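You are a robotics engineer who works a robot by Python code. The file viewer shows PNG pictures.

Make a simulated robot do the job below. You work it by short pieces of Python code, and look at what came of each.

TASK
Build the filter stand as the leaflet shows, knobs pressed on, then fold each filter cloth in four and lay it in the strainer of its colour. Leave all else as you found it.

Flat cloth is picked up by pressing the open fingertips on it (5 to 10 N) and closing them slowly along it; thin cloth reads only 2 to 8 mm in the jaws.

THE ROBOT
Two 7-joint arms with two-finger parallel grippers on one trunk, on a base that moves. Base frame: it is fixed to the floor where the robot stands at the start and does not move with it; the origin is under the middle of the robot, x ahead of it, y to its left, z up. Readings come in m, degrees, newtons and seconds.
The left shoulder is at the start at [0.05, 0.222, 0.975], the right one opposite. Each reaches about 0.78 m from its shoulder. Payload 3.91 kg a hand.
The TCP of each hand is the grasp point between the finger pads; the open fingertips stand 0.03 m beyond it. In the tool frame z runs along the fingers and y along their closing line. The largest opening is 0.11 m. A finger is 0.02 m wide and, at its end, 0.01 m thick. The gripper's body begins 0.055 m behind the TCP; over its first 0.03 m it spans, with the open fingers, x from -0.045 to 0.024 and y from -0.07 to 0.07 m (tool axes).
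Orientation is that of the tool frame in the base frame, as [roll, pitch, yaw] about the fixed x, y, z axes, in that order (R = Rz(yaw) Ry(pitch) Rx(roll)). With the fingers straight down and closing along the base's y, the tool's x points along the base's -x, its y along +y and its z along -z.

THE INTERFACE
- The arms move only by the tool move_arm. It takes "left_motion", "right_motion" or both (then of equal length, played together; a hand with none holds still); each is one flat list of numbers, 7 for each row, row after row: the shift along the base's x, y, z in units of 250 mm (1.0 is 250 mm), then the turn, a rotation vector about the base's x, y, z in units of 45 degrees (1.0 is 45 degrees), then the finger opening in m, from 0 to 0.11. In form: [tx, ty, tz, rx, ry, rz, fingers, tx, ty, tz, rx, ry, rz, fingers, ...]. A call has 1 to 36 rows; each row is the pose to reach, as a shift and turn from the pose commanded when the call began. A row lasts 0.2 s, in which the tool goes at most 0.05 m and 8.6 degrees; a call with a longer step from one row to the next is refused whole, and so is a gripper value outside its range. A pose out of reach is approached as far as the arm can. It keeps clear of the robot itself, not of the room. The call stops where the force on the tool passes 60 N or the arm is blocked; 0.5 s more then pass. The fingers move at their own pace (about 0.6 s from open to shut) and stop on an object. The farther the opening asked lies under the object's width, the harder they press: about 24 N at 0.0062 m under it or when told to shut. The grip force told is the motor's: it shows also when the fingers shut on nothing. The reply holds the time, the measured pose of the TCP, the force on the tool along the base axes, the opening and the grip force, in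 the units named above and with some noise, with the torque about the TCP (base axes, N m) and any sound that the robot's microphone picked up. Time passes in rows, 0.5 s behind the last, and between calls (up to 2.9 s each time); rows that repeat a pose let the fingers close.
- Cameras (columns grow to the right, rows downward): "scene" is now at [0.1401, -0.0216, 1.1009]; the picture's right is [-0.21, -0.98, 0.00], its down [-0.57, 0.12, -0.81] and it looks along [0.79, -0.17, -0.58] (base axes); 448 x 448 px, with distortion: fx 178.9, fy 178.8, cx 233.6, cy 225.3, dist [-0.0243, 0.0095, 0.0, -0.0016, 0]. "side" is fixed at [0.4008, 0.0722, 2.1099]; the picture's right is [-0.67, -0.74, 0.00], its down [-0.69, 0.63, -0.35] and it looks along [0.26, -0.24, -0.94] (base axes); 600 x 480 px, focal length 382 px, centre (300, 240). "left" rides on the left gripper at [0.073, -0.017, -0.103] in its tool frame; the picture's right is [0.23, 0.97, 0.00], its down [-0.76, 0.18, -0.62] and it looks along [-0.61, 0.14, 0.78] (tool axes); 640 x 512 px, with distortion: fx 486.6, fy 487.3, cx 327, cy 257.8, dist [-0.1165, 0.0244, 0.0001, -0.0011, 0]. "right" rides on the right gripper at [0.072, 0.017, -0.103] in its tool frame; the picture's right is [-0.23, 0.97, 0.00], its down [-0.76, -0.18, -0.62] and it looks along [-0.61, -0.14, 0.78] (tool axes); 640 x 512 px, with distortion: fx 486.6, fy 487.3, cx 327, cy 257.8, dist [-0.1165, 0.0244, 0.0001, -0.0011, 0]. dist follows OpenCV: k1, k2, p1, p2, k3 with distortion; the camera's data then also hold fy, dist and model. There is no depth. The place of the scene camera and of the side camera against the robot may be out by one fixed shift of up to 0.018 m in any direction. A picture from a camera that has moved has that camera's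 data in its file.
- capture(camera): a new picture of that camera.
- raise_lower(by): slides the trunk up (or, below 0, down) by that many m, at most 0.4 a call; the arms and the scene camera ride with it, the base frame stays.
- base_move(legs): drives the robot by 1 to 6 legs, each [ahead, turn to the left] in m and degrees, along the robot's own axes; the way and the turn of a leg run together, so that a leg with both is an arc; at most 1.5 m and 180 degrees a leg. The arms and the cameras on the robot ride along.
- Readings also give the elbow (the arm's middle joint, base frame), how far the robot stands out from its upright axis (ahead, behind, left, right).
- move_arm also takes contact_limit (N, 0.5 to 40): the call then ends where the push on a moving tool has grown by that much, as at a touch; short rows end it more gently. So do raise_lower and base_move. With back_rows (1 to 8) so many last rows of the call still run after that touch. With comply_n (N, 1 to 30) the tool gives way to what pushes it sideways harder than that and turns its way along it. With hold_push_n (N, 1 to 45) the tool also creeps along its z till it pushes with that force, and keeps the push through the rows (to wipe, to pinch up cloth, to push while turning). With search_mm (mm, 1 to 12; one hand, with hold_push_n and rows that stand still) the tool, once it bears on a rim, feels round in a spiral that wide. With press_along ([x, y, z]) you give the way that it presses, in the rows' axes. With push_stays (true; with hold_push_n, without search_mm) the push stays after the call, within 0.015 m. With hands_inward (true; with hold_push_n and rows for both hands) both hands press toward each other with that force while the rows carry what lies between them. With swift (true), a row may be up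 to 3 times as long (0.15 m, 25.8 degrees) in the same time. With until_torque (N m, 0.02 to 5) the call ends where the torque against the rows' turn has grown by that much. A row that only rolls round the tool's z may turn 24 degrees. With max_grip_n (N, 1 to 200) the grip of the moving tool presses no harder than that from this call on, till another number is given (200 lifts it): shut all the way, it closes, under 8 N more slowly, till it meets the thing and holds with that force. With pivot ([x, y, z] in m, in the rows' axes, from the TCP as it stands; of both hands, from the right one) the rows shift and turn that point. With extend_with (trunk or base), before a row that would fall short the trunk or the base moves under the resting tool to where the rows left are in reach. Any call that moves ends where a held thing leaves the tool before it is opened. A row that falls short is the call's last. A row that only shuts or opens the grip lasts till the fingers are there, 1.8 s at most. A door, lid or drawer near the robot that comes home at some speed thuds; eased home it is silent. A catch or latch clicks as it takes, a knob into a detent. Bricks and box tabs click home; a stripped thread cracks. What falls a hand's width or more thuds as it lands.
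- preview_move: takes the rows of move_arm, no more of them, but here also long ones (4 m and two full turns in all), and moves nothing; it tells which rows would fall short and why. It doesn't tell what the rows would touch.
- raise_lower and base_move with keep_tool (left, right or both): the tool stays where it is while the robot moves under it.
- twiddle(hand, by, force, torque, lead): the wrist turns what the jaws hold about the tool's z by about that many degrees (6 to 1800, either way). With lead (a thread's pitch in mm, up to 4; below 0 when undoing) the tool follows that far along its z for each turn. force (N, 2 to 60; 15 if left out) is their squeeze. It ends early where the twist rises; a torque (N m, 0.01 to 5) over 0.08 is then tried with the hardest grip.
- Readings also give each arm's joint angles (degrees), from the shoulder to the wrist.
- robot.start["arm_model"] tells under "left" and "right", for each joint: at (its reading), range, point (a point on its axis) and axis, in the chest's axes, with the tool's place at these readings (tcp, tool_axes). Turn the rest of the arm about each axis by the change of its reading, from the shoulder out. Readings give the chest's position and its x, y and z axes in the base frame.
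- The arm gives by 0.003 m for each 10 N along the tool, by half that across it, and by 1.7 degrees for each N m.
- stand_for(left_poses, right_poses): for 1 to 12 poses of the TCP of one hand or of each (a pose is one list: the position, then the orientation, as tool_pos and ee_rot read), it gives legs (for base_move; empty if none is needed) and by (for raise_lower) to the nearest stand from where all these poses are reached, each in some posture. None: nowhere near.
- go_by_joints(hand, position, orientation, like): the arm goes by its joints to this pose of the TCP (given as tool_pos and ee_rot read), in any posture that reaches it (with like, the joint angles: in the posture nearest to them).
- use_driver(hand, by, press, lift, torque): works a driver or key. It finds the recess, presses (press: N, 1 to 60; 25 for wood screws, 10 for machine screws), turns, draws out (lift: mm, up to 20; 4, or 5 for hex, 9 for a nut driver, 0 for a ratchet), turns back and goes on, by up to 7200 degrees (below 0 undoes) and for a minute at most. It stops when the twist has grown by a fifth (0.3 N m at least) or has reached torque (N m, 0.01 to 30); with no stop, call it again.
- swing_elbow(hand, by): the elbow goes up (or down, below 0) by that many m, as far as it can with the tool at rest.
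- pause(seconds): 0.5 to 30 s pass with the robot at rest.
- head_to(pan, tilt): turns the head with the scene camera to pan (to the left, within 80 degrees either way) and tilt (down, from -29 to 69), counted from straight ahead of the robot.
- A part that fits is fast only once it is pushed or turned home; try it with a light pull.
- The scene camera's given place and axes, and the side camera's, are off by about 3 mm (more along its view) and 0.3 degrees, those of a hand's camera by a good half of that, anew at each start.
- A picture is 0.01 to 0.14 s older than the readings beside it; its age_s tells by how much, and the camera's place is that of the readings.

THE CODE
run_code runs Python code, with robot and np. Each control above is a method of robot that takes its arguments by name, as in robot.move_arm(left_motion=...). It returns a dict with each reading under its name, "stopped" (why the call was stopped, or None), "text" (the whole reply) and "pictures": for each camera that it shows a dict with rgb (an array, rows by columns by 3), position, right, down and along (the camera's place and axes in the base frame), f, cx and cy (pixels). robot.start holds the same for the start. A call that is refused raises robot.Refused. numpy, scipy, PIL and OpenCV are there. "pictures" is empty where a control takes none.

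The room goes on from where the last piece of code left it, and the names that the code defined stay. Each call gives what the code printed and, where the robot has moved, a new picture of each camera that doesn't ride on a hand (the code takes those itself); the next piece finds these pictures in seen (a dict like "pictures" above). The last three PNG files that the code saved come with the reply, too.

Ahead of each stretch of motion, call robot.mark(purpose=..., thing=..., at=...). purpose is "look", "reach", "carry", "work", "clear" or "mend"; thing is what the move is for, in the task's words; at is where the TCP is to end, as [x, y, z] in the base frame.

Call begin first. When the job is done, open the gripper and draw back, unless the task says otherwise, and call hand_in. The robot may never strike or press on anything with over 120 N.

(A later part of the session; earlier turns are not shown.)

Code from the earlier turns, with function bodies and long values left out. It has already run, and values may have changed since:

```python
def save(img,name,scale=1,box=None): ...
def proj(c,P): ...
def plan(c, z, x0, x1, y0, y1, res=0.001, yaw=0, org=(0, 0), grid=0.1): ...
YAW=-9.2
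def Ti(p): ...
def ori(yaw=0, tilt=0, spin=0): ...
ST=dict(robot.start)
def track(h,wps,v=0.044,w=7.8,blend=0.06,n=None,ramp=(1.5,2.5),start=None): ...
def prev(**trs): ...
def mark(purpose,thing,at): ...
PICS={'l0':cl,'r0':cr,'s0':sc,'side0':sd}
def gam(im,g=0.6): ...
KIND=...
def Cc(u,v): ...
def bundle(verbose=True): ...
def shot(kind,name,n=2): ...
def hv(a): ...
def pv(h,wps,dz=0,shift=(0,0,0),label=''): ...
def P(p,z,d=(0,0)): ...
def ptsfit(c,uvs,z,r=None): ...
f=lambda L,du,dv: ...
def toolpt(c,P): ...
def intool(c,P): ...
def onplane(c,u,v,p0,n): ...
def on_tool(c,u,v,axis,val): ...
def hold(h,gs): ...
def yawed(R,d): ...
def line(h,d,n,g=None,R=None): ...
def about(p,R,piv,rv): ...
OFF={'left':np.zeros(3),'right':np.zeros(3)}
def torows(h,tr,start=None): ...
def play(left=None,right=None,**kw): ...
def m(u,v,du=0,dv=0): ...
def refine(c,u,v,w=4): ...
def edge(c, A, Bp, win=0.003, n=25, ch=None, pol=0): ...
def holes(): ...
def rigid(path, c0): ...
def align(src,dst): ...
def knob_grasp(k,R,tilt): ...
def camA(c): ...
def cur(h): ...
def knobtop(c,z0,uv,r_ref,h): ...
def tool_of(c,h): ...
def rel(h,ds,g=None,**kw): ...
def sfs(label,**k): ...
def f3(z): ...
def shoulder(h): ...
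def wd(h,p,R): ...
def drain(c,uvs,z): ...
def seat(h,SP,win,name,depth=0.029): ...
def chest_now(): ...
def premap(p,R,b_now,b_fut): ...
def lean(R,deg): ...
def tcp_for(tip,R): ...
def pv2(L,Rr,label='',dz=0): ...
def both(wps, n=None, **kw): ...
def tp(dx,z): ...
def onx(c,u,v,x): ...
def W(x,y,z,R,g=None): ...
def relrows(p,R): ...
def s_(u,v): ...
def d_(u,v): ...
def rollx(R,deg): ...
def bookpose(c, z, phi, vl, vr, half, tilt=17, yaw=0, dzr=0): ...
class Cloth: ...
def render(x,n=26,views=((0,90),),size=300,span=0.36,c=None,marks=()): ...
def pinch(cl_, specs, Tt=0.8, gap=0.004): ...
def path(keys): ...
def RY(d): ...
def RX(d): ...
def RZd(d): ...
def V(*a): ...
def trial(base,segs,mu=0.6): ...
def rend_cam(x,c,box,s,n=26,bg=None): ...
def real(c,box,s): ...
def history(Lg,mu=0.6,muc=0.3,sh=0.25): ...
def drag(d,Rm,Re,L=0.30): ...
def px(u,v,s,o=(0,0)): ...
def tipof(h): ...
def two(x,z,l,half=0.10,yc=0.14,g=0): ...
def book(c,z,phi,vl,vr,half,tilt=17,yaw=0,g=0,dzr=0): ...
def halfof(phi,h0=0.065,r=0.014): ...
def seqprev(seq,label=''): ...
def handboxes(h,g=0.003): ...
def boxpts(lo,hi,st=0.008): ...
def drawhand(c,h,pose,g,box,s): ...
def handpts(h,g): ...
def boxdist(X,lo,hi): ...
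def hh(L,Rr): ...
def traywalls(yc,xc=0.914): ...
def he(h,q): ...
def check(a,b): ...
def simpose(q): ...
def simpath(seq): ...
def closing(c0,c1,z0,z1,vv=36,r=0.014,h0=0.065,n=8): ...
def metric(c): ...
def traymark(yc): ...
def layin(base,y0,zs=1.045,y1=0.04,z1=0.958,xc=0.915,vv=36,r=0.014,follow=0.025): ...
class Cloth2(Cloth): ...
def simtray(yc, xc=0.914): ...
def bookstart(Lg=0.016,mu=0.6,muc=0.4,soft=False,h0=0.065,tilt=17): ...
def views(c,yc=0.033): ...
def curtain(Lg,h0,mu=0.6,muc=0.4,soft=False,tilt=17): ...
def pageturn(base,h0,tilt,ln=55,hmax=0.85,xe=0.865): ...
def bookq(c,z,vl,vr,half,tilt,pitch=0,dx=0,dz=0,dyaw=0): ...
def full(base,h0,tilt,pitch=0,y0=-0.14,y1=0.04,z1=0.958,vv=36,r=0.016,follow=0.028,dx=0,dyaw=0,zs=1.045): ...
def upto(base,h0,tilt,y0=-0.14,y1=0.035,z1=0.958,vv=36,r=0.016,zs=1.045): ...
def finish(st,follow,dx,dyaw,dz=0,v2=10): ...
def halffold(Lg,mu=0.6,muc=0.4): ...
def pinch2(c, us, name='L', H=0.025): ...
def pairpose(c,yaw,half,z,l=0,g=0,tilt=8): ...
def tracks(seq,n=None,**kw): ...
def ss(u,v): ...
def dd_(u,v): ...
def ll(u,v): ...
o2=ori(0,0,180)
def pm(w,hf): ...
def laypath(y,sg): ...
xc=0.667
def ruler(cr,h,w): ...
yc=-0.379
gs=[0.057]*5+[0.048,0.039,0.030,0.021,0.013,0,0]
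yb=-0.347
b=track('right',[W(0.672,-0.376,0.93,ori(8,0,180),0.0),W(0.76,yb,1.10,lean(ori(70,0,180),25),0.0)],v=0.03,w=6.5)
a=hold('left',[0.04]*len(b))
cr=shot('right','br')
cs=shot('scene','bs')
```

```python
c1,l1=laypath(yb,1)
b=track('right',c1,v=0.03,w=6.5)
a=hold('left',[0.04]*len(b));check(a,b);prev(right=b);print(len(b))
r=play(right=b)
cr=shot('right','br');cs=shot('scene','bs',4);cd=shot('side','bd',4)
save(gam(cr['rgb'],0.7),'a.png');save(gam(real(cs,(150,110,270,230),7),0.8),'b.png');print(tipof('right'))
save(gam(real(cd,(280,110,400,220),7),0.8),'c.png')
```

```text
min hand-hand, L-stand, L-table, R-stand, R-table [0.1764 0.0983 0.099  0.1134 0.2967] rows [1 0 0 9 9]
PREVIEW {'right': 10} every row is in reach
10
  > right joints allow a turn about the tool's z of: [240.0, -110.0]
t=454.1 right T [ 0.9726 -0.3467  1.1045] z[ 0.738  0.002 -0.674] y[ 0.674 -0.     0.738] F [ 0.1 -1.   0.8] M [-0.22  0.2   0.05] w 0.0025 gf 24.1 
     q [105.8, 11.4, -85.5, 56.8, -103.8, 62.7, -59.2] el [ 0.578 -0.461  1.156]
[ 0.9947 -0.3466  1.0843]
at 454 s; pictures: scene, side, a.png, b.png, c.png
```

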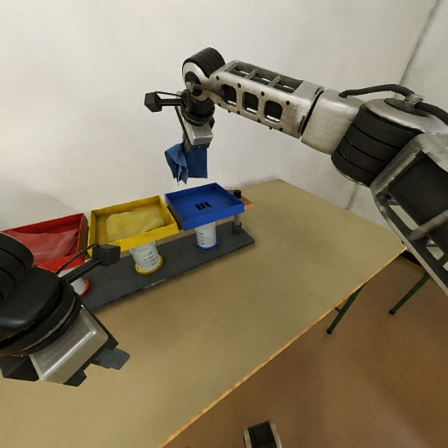

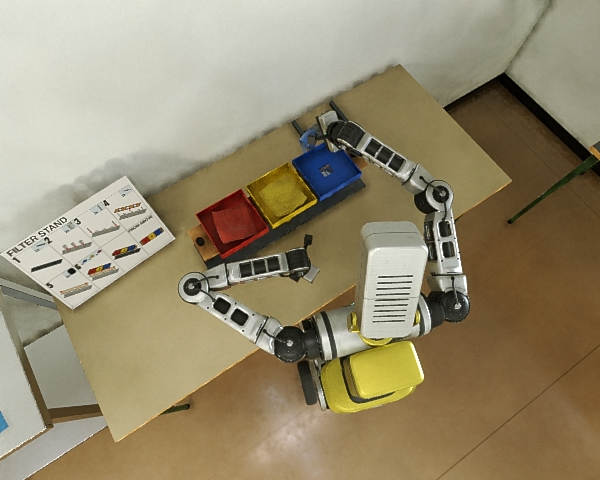

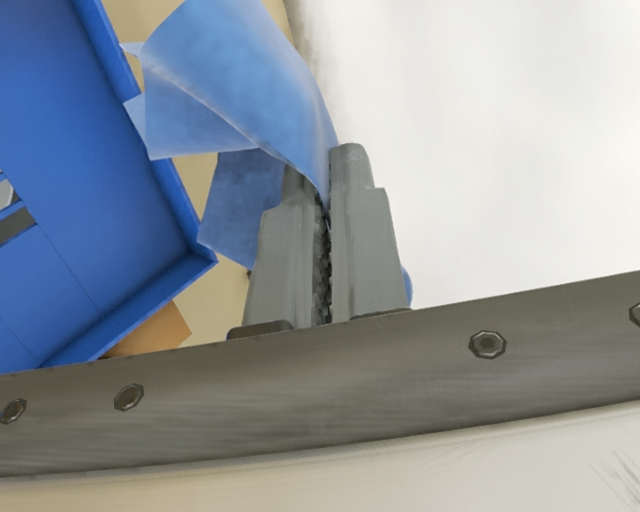

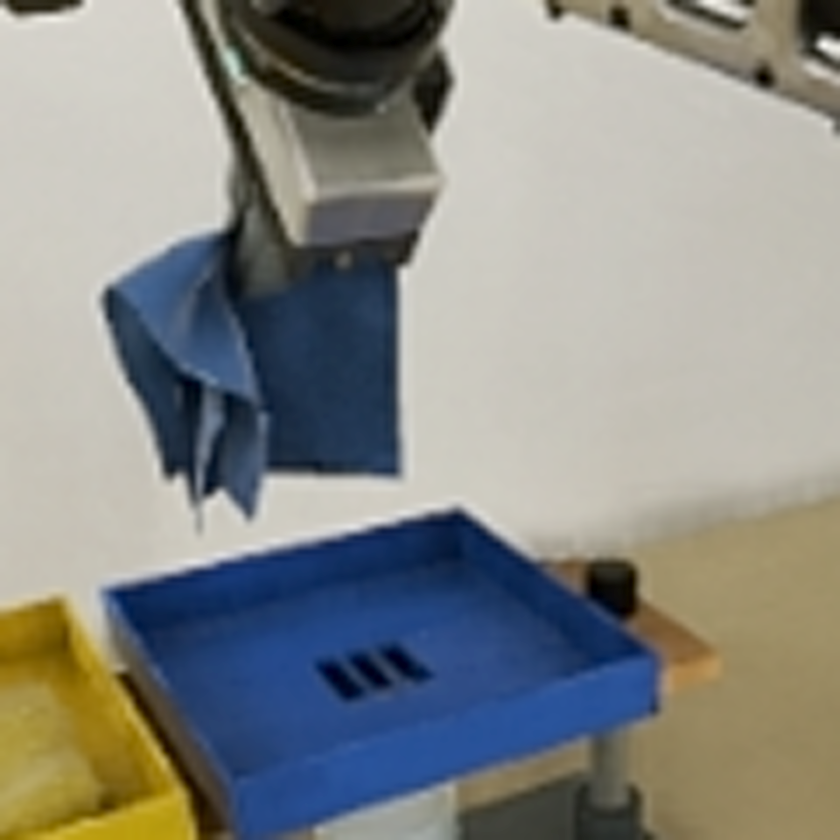

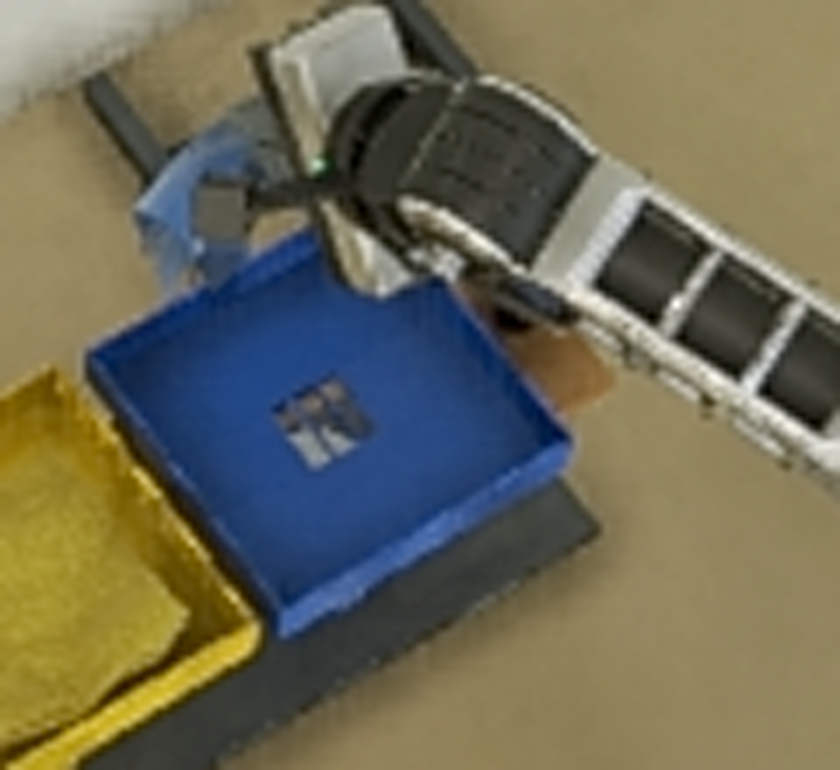

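```python
S_={'A':(165,472),'B':(197,530),'C':(250,517),'D':(265,410),'E':(105,295),'F':(400,475)}
R_={'a':(122,45),'b':(123,102),'c':(150,158),'f':(198,240),'e':(141,55),'g':(220,152)}
def ray_(c,uv):
    # numeric inverse of proj
    d=np.array([(uv[0]-c['cx'])/c['f'],(uv[1]-c['cy'])/c.get('fy',c['f'])])
    A=np.stack([c['right'],c['down'],c['along']],1)
    for i in range(20):
        u=proj(c,np.array(c['position'])+A@np.array([d[0],d[1],1]));d+= (np.array(uv)-u)/c['f']
    v=A@np.array([d[0],d[1],1]);return np.array(c['position']),v/np.linalg.norm(v)
def tri2(r1,r2):
    t=np.linalg.lstsq(np.stack([r1[1],-r2[1]],1),r2[0]-r1[0],rcond=None)[0]
    a=r1[0]+t[0]*r1[1];b=r2[0]+t[1]*r2[1];return Ti(b),np.linalg.norm(a-b)
for k,u in S_.items():
    r1=ray_(cs,(150+(u[0]+.5)/7-.5,110+(u[1]+.5)/7-.5))
    for j,w_ in R_.items():
        P_,e=tri2(r1,ray_(cr,w_))
        if e<0.009: print(k,j,P_.round(3),round(e,4))
save(gam(real(cr,(80,0,340,290),3.5),0.8),'a.png')
```

```text
B a [ 0.994 -0.304  0.981] 0.003
B e [ 1.001 -0.312  0.978] 0.0084
C b [ 0.981 -0.323  0.987] 0.0013
D c [ 0.962 -0.33   1.038] 0.0003
D g [ 0.991 -0.345  1.03 ] 0.0066
F f [ 0.983 -0.395  0.991] 0.001
at 454 s; pictures: a.png
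```

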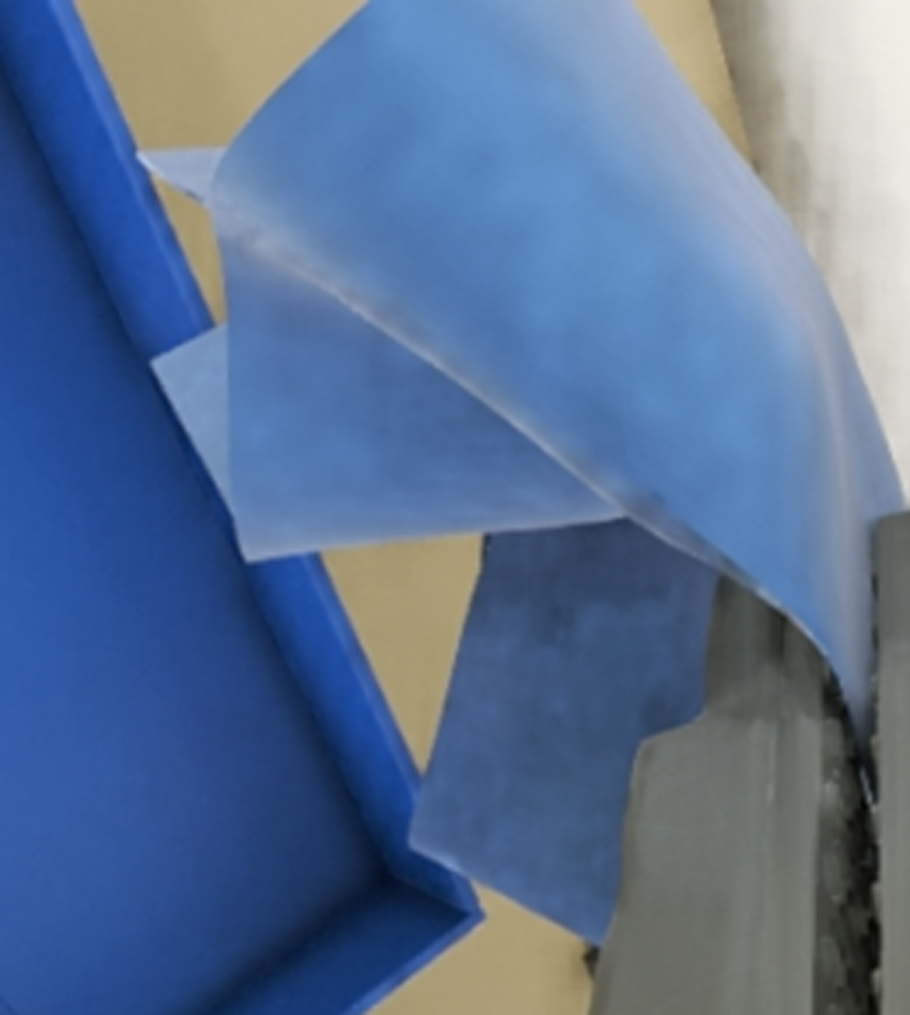

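```python
for k,c in list(PICS.items())[-45:]:
    t=c.get('tool');print(k,KIND.get(k),None if t is None else (Ti(t[0]).round(3),Ti(t[1][:,2]).round(2)))
def onz_(c,uv,z):
    o,d=ray_(c,uv);return Ti(o+d*(z-o[2])/d[2])
for z in (0.98,0.99,1.0): print(z,onz_(cr,px(482,560,3.5,(80,0)),z).round(3))
```

```text
l91 left (array([0.74 , 0.207, 0.933]), array([ 0.16, -0.13, -0.98]))
r91 right (array([ 0.74 , -0.007,  0.935]), array([ 0.17,  0.14, -0.98]))
s91 scene None
l92 left (array([0.605, 0.207, 0.82 ]), array([ 0.42, -0.14, -0.9 ]))
r92 right (array([ 0.605, -0.008,  0.82 ]), array([ 0.42,  0.14, -0.9 ]))
d92 side None
l93 left (array([0.668, 0.101, 0.864]), array([ 0.,  0., -1.]))
s93 scene None
d93 side None
l94 left (array([0.665, 0.096, 0.811]), array([ 0., -0., -1.]))
s94 scene None
d94 side None
l95 left (array([0.665, 0.092, 0.813]), array([-0., -0., -1.]))
l96 left (array([0.665, 0.092, 0.811]), array([ 0.01,  0.  , -1.  ]))
s96 scene None
d96 side None
l97 left (array([0.665, 0.093, 0.854]), array([-0.01, -0.01, -1.  ]))
s97 scene None
d97 side None
l98 left (array([0.666, 0.092, 0.814]), array([-0., -0., -1.]))
l99 left (array([0.666, 0.091, 0.811]), array([ 0.01,  0.  , -1.  ]))
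s99 scene None
d99 side None
l100 left (array([0.666, 0.091, 0.811]), array([ 0.01,  0.  , -1.  ]))
s100 scene None
d100 side None
l101 left (array([0.664, 0.091, 0.882]), array([-0.,  0., -1.]))
s101 scene None
l102 left (array([0.69 , 0.106, 1.127]), array([ 0.33,  0.26, -0.91]))
l103 left (array([ 0.747, -0.15 ,  1.127]), array([ 0.42,  0.  , -0.91]))
s103 scene None
d103 side None
l104 left (array([ 0.747, -0.15 ,  1.127]), array([ 0.42,  0.  , -0.91]))
l105 left (array([ 0.973, -0.158,  1.105]), array([ 0.74,  0.  , -0.67]))
s105 scene None
l106 left (array([ 0.856, -0.158,  0.994]), array([ 0.87, -0.  , -0.5 ]))
s106 scene None
d106 side None
yrel left (array([ 0.795, -0.157,  1.043]), array([ 0.87, -0.01, -0.5 ]))
yrel_s side None
yview left (array([ 0.741, -0.309,  1.076]), array([ 0.43, -0.04, -0.9 ]))
bl left (array([ 0.658, -0.076,  0.909]), array([ 0.06, -0.13, -0.99]))
br right (array([ 0.973, -0.347,  1.104]), array([ 0.74,  0.  , -0.67]))
bs scene None
bd side None
0.98 [ 1.016 -0.371  0.98 ]
0.99 [ 1.01  -0.366  0.99 ]
1.0 [ 1.005 -0.362  1.   ]
at 454 s; pictures: none, as the robot has not moved
```

```python
save(np.hstack([gam(PICS['l103']['rgb'],0.8),gam(PICS['l105']['rgb'],0.8)]),'a.png')
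save(np.hstack([gam(real(PICS['s103'],(40,100,220,280),4),0.8),gam(real(PICS['s105'],(40,100,220,280),4),0.8)]),'b.png')
cs=shot('scene','bs',10);save(gam(real(cs,(155,130,220,195),14),0.6),'c.png')
```

```text
at 454 s; pictures: a.png, b.png, c.png
```

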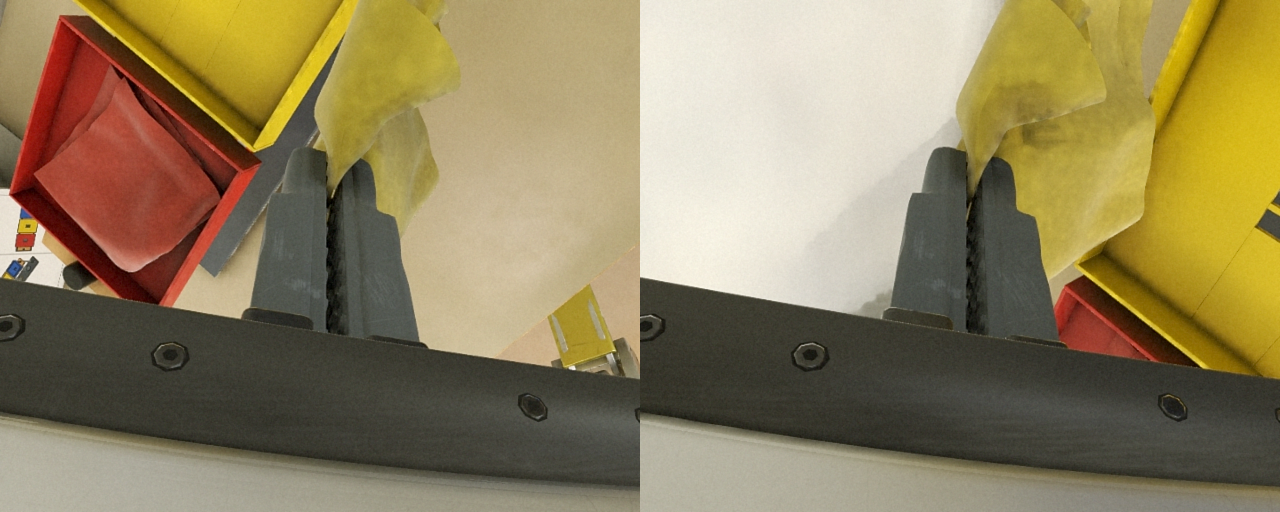

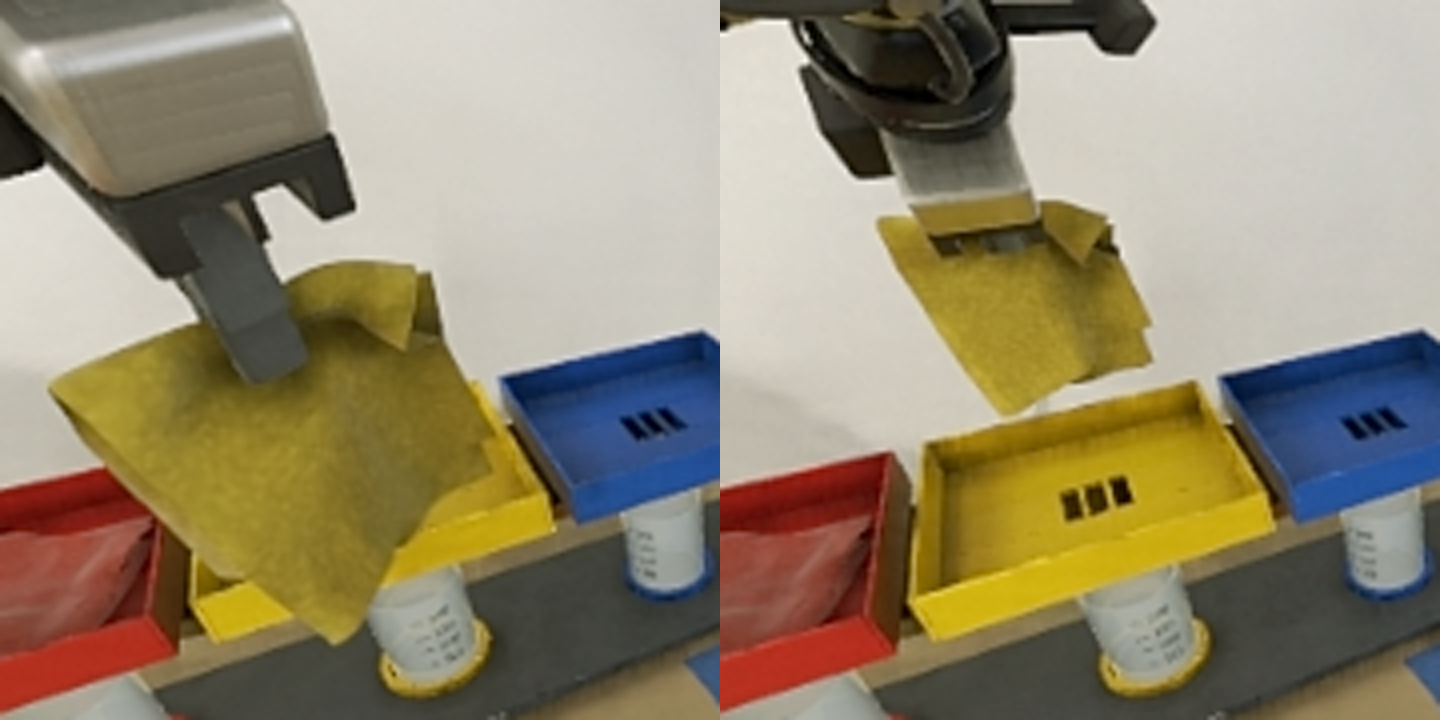

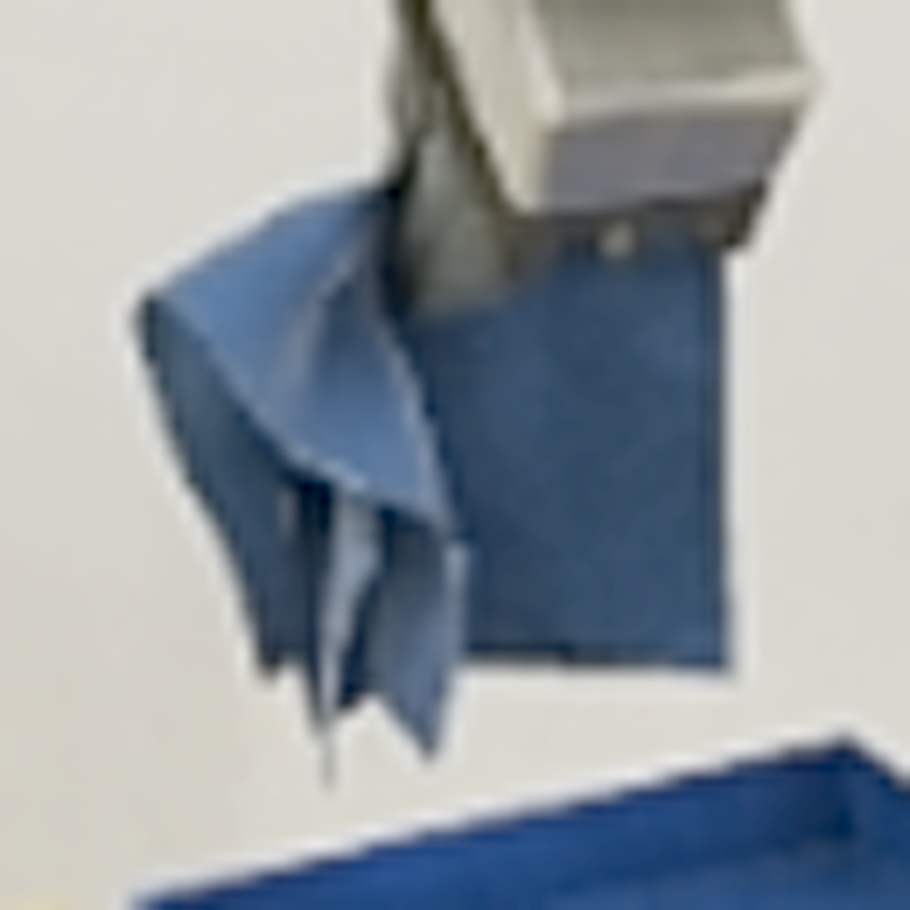

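```python
c2,l2=laypath(yb,-1)
wp=[W(0.955,yb,1.105,lean(ori(55,0,180),32),0),W(0.925,yb,1.115,lean(ori(0,0,180),22),0),W(0.955,yb,1.105,lean(ori(-55,0,180),32),0),c2[1]]
b=track('right',wp,v=0.03,w=7.5);print(len(b))
a=hold('left',[0.04]*len(b));check(a,b);prev(right=b)
pv('right',wp+l2)
check(a[:1],track('right',l2,start=c2[1]))
```

```text
27
min hand-hand, L-stand, L-table, R-stand, R-table [0.2292 0.0982 0.0989 0.1134 0.2967] rows [ 3  0  0 26 26]
PREVIEW {'right': 27} every row is in reach
 right every row is in reach
min hand-hand, L-stand, L-table, R-stand, R-table [0.1484 0.0982 0.0989 0.0181 0.1829] rows [5 0 0 5 5]
at 454 s; pictures: scene, side
```

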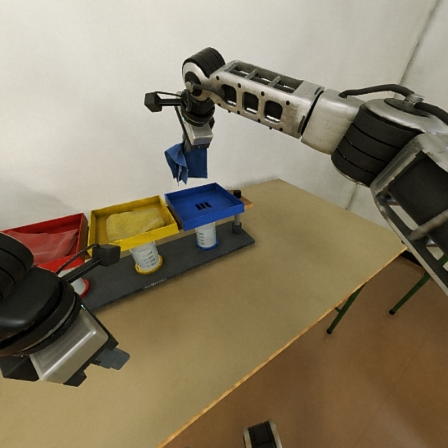

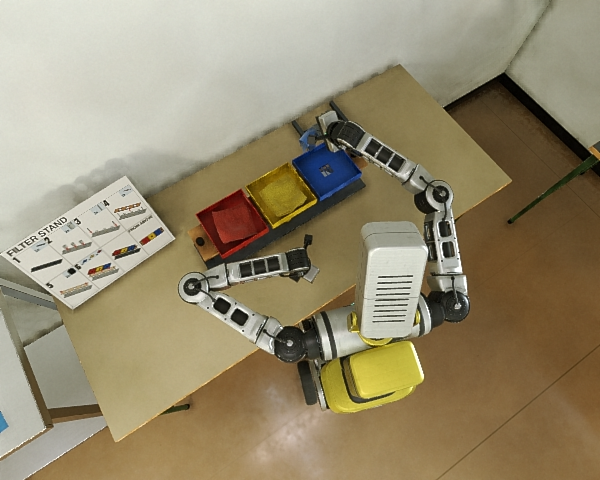

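```python
mark('mend','blue filter cloth',c2[1][0])
r=play(right=b)
cr=shot('right','br');cs=shot('scene','bs',6);cd=shot('side','bd',4)
save(gam(cr['rgb'],0.7),'a.png');save(gam(real(cs,(150,110,270,230),7),0.7),'b.png');print(tipof('right'))
save(gam(real(cd,(280,110,400,220),7),0.8),'c.png')
```

```text
> right joints allow a turn about the tool's z of: [50.0, -290.0]
t=459.9 right T [ 0.9726 -0.3473  1.1053] z[ 0.74   0.001 -0.673] y[-0.673  0.004 -0.74 ] F [ 1.1 -0.9  1.3] M [ 0.1  -0.    0.11] w 0.0025 gf 24.1 
     q [105.1, 11.3, -83.8, 56.7, -105.3, 63.4, 120.7] el [ 0.579 -0.461  1.153]
[ 0.9947 -0.3473  1.0851]
at 460 s; pictures: scene, side, a.png, b.png, c.png
```

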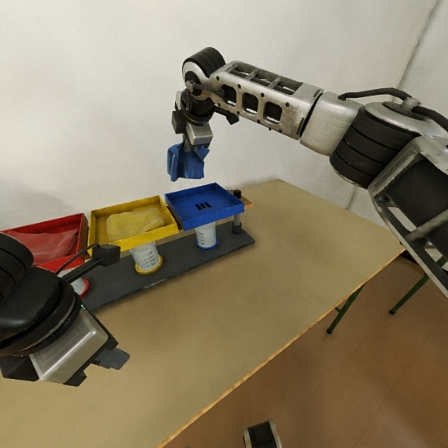

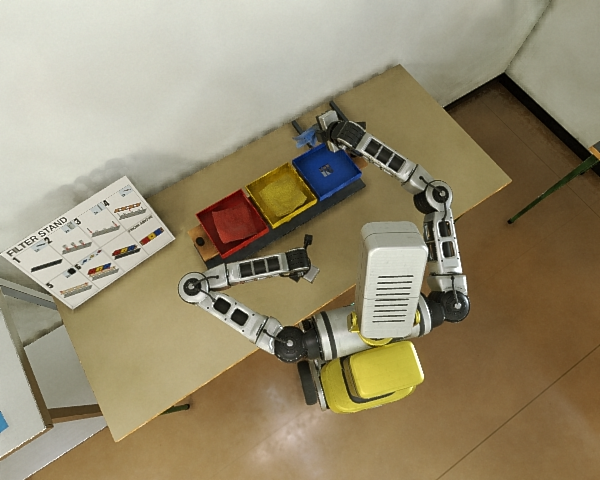

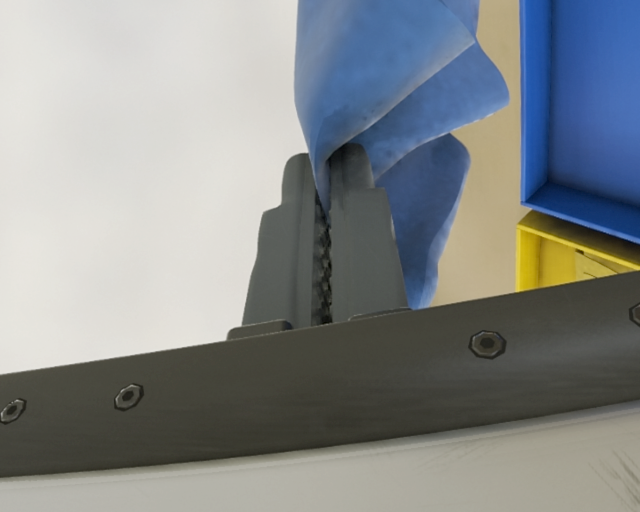

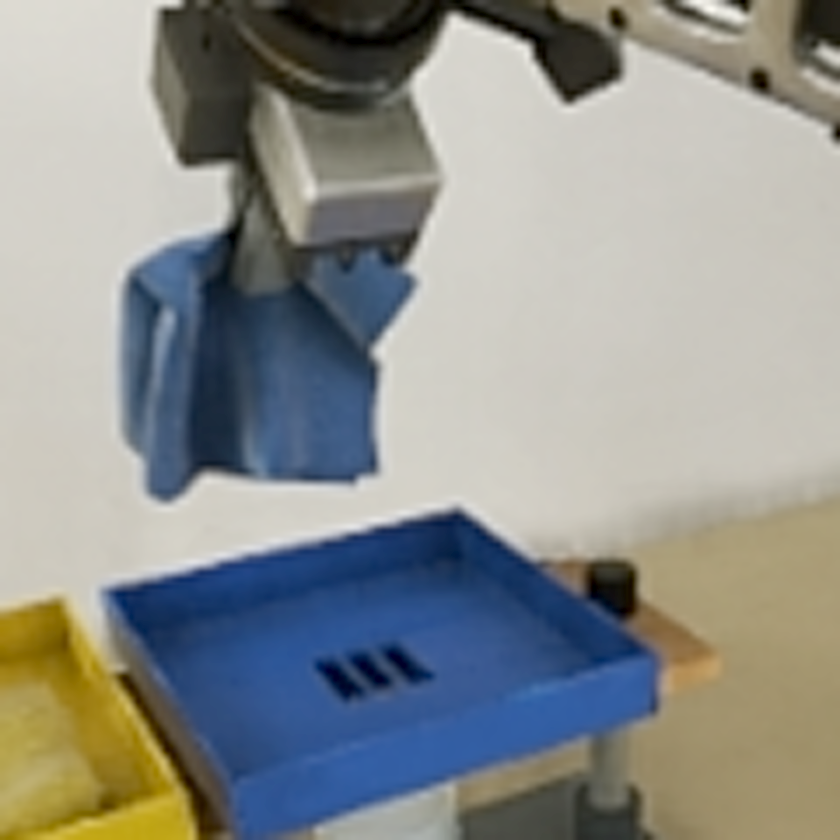

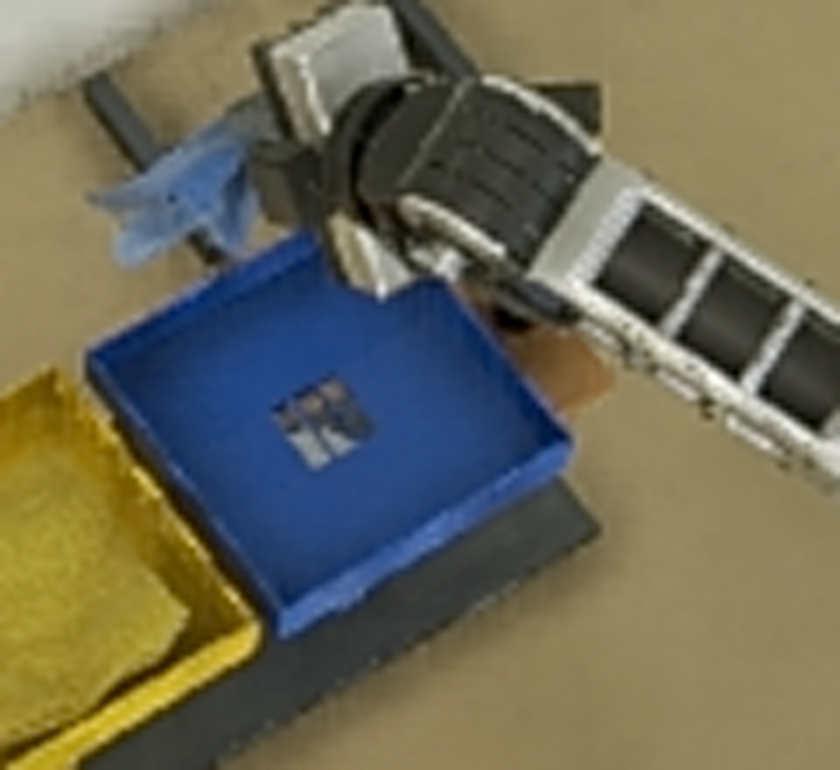

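```python
b=track('right',l2,v=0.017);print(len(b))
mark('carry','blue filter cloth',l2[-1][0])
r=play(right=b)
cr=shot('right','br');cs=shot('scene','bs',6);cd=shot('side','bd',4)
save(gam(cr['rgb'],0.7),'a.png');save(gam(real(cs,(150,140,270,260),7),0.7),'b.png');print(tipof('right'))
save(gam(plan(cd,0.95,0.78,1.05,-0.48,-0.2,0.0004,yaw=YAW,grid=0.05),0.7),'c.png')
```

```text
13
  > right joints allow a turn about the tool's z of: [60.0, -360.0]
t=463.1 right T [ 0.8522 -0.3466  0.9949] z[ 0.866  0.001 -0.5  ] y[-0.5    0.002 -0.866] F [ 1.9 -2.4  0.4] M [0.45 0.18 0.07] w 0.0025 gf 24.2 
     q [94.1, 37.5, -91.4, 110.6, -141.0, 59.3, 160.1] el [ 0.502 -0.569  1.089]
[ 0.8782 -0.3465  0.9799]
at 463 s; pictures: scene, side, a.png, b.png, c.png
```

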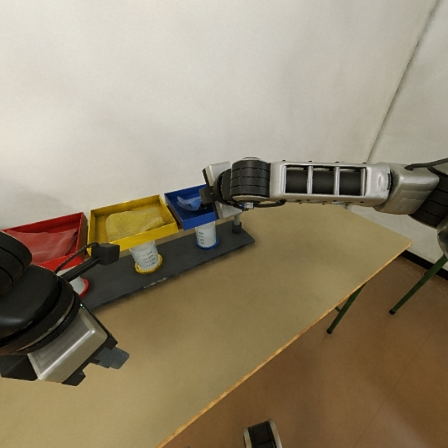

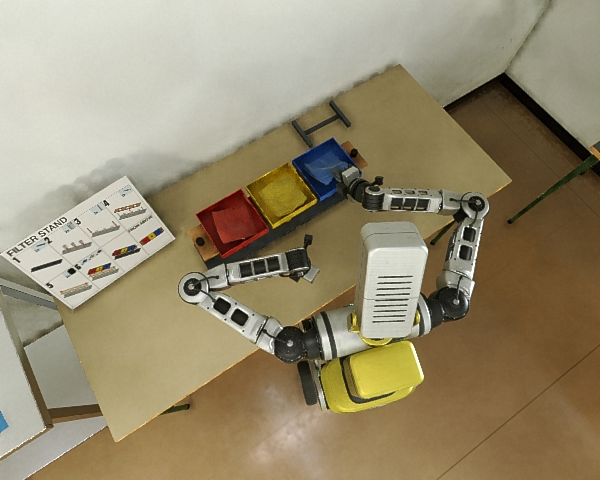

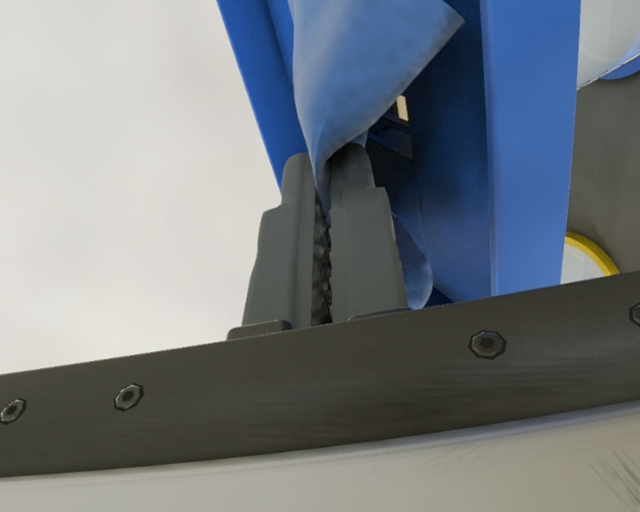

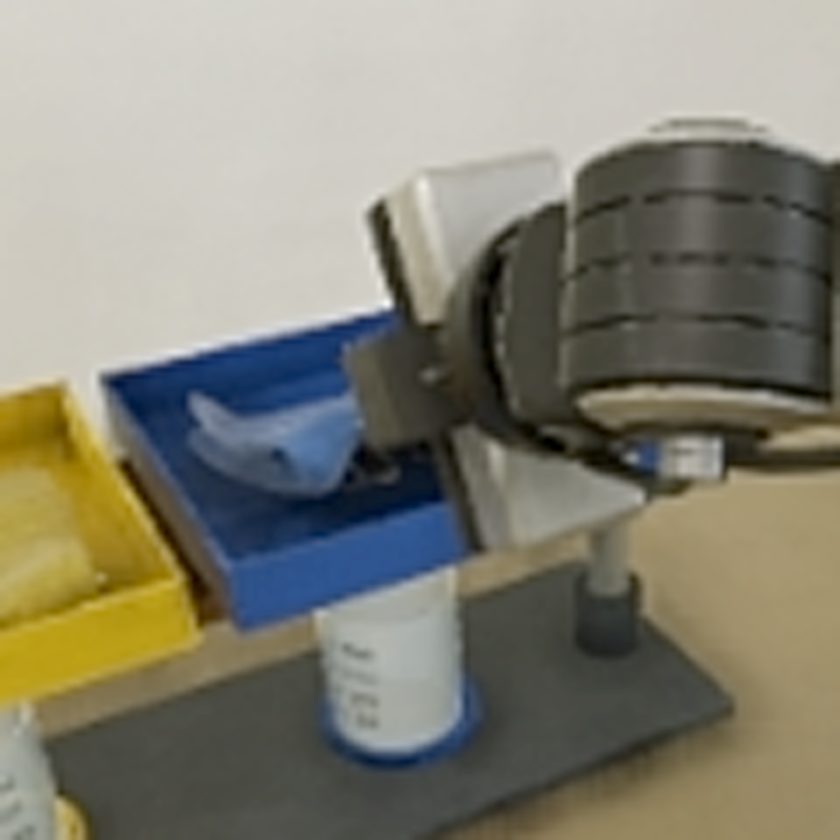

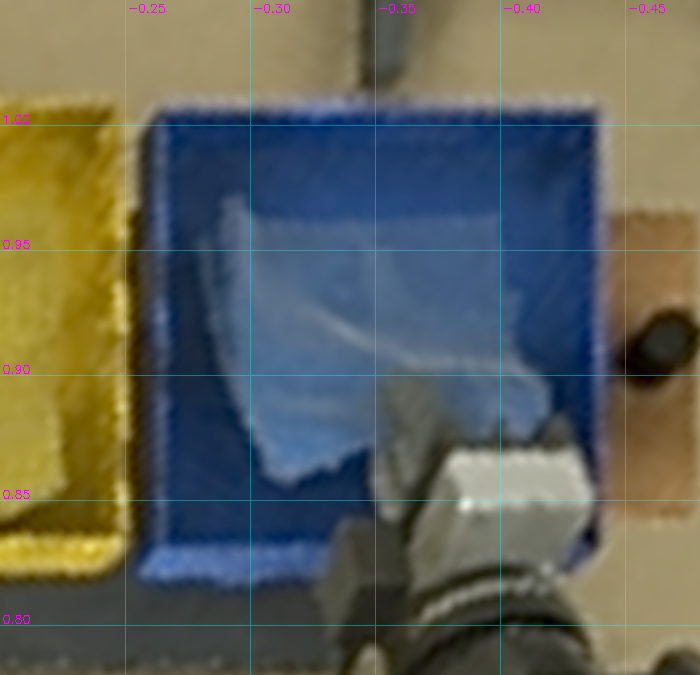

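```python
p,R=cur('right');z=R[:,2]
b=[(p,R,0.013),(p-0.002*z,R,0.018),(p-0.012*z,R,0.018),(p-0.03*z+[0,0,0.002],R,0.018),(p-0.055*z+[0,0,0.008],R,0.022),(p-0.07*z+[0,0,0.014],R,0.03)]
prev(right=b)
mark('clear','blue filter cloth',b[-1][0])
r=play(right=b)
cr=shot('right','br');cs=shot('scene','bs',6);cd=shot('side','bd',6)
save(gam(cr['rgb'],0.7),'a.png');save(gam(real(cs,(0,160,260,300),5),0.7),'b.png');print(tipof('right'))
save(gam(plan(cd,0.95,0.78,1.05,-0.48,0.18,0.0005,yaw=YAW,grid=0.05),0.7),'c.png')
```

```text
PREVIEW {'right': 6} every row is in reach
  > right joints allow a turn about the tool's z of: [60.0, -360.0]
t=465.1 right T [ 0.7918 -0.3472  1.0441] z[ 0.866  0.001 -0.5  ] y[-0.5    0.002 -0.866] F [ 1.6 -2.5  0.3] M [0.34 0.13 0.13] w 0.0295 gf 0.1 
     q [100.2, 44.6, -87.4, 123.6, -133.5, 66.9, 160.5] el [ 0.469 -0.589  1.115]
[ 0.8178 -0.3472  1.0291]
at 465 s; pictures: scene, side, a.png, b.png, c.png
```

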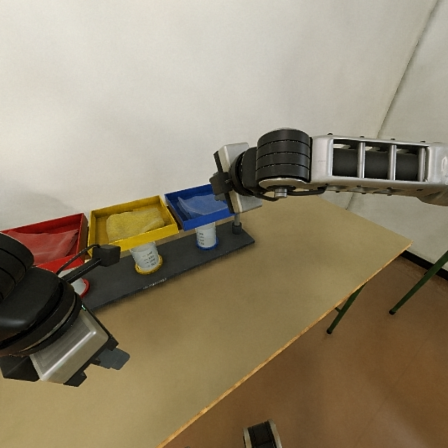

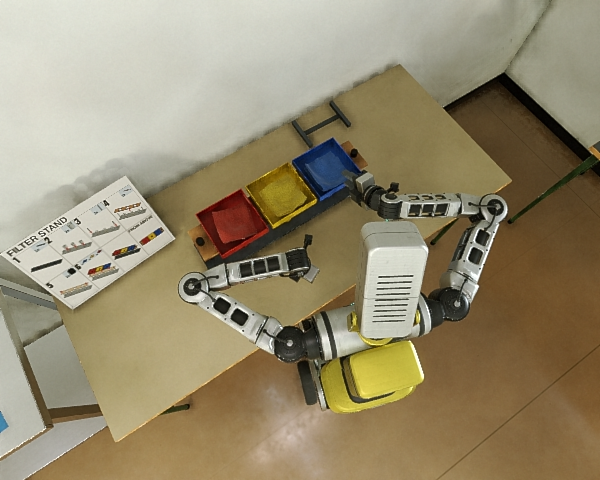

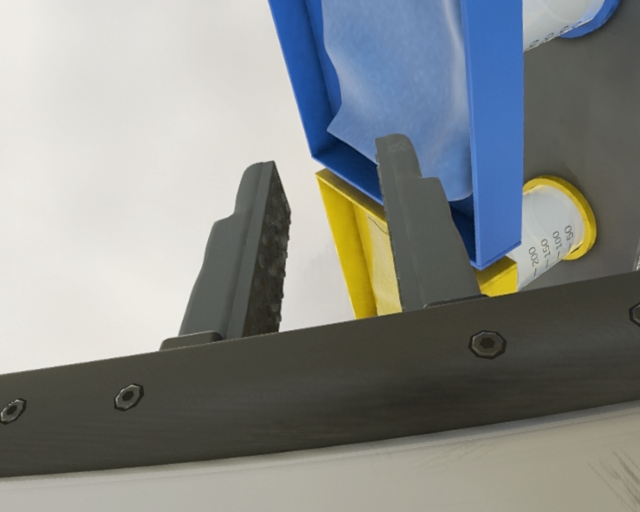

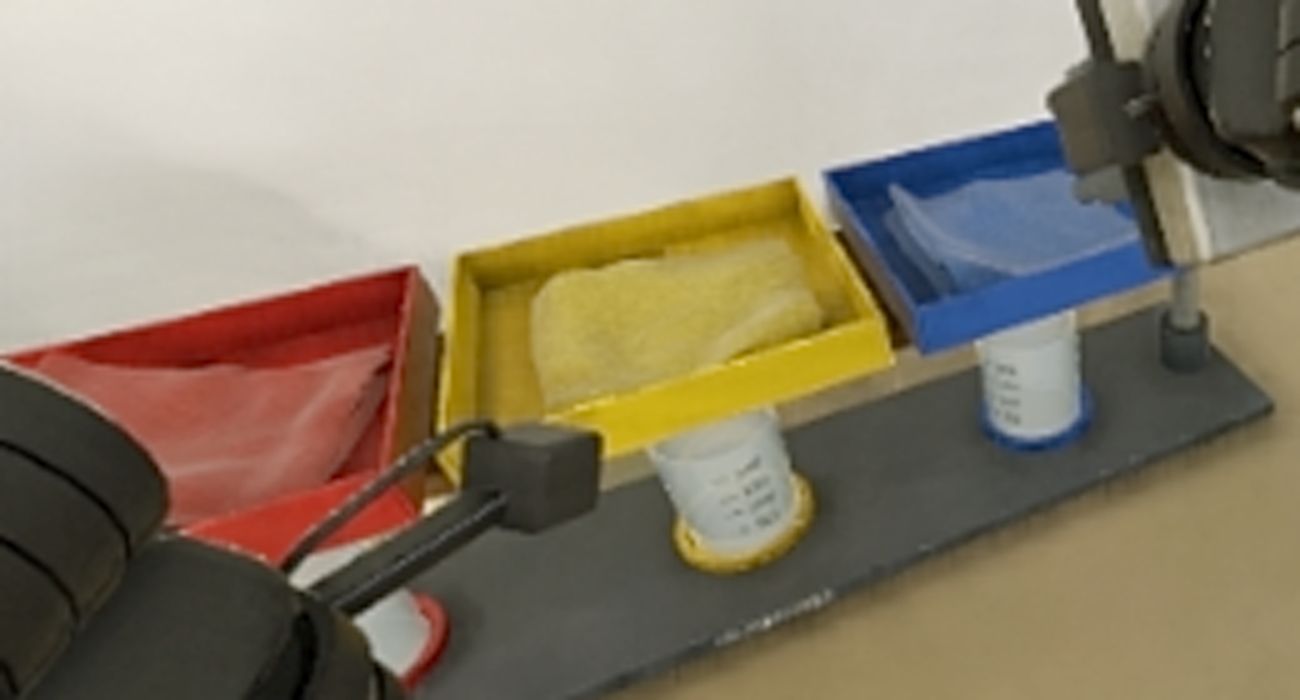

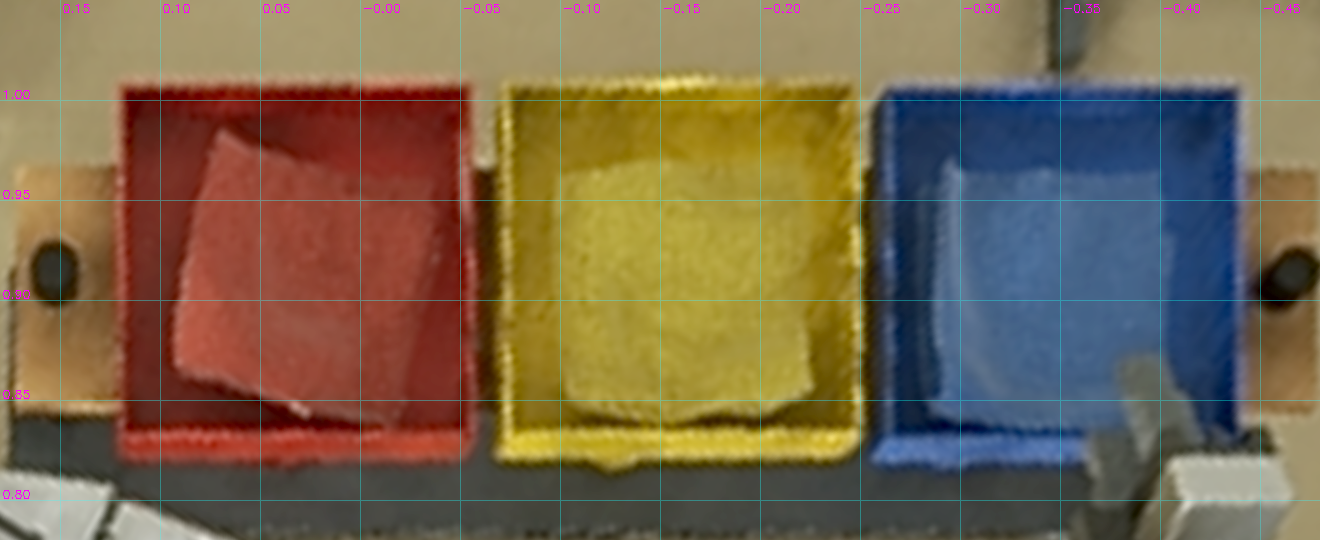

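```python
wv=W(0.745,-0.515,1.06,lean(ori(-66,3,180),27),0.07)
b=track('right',[W(0.785,-0.38,1.052,lean(ori(-85,0,180),52),0.04),wv]);print(len(b))
a=hold('left',[0.04]*len(b));check(a,b);prev(right=b)
mark('clear','blue filter cloth',wv[0])
r=play(right=b)
cr=shot('right','br',4);cs=shot('scene','bs',6);cd=shot('side','bd',6)
save(gam(cr['rgb'],0.8),'a.png');save(gam(real(cs,(0,160,260,300),5),0.7),'b.png');print(tipof('right'))
save(gam(plan(cr,0.948,0.8,1.03,-0.46,-0.05,0.0004,yaw=YAW,grid=0.05),0.8),'c.png')
```

```text
8
min hand-hand, L-stand, L-table, R-stand, R-table [0.1553 0.0981 0.0987 0.057  0.2323] rows [0 0 0 0 0]
PREVIEW {'right': 8} every row is in reach
  > right joints allow a turn about the tool's z of: [80.0, -260.0]
t=467.2 right T [ 0.7303 -0.5135  1.0864] z[ 0.473 -0.046 -0.88 ] y[-0.813 -0.407 -0.416] F [-0.1 -0.4 -0.8] M [ 0.25 -0.03 -0.14] w 0.0686 gf 0.1 
     q [112.7, 57.8, -84.9, 100.7, -87.8, 87.0, 91.7] el [ 0.396 -0.613  1.144]
[ 0.7445 -0.5149  1.06  ]
at 467 s; pictures: scene, side, a.png, b.png, c.png
```

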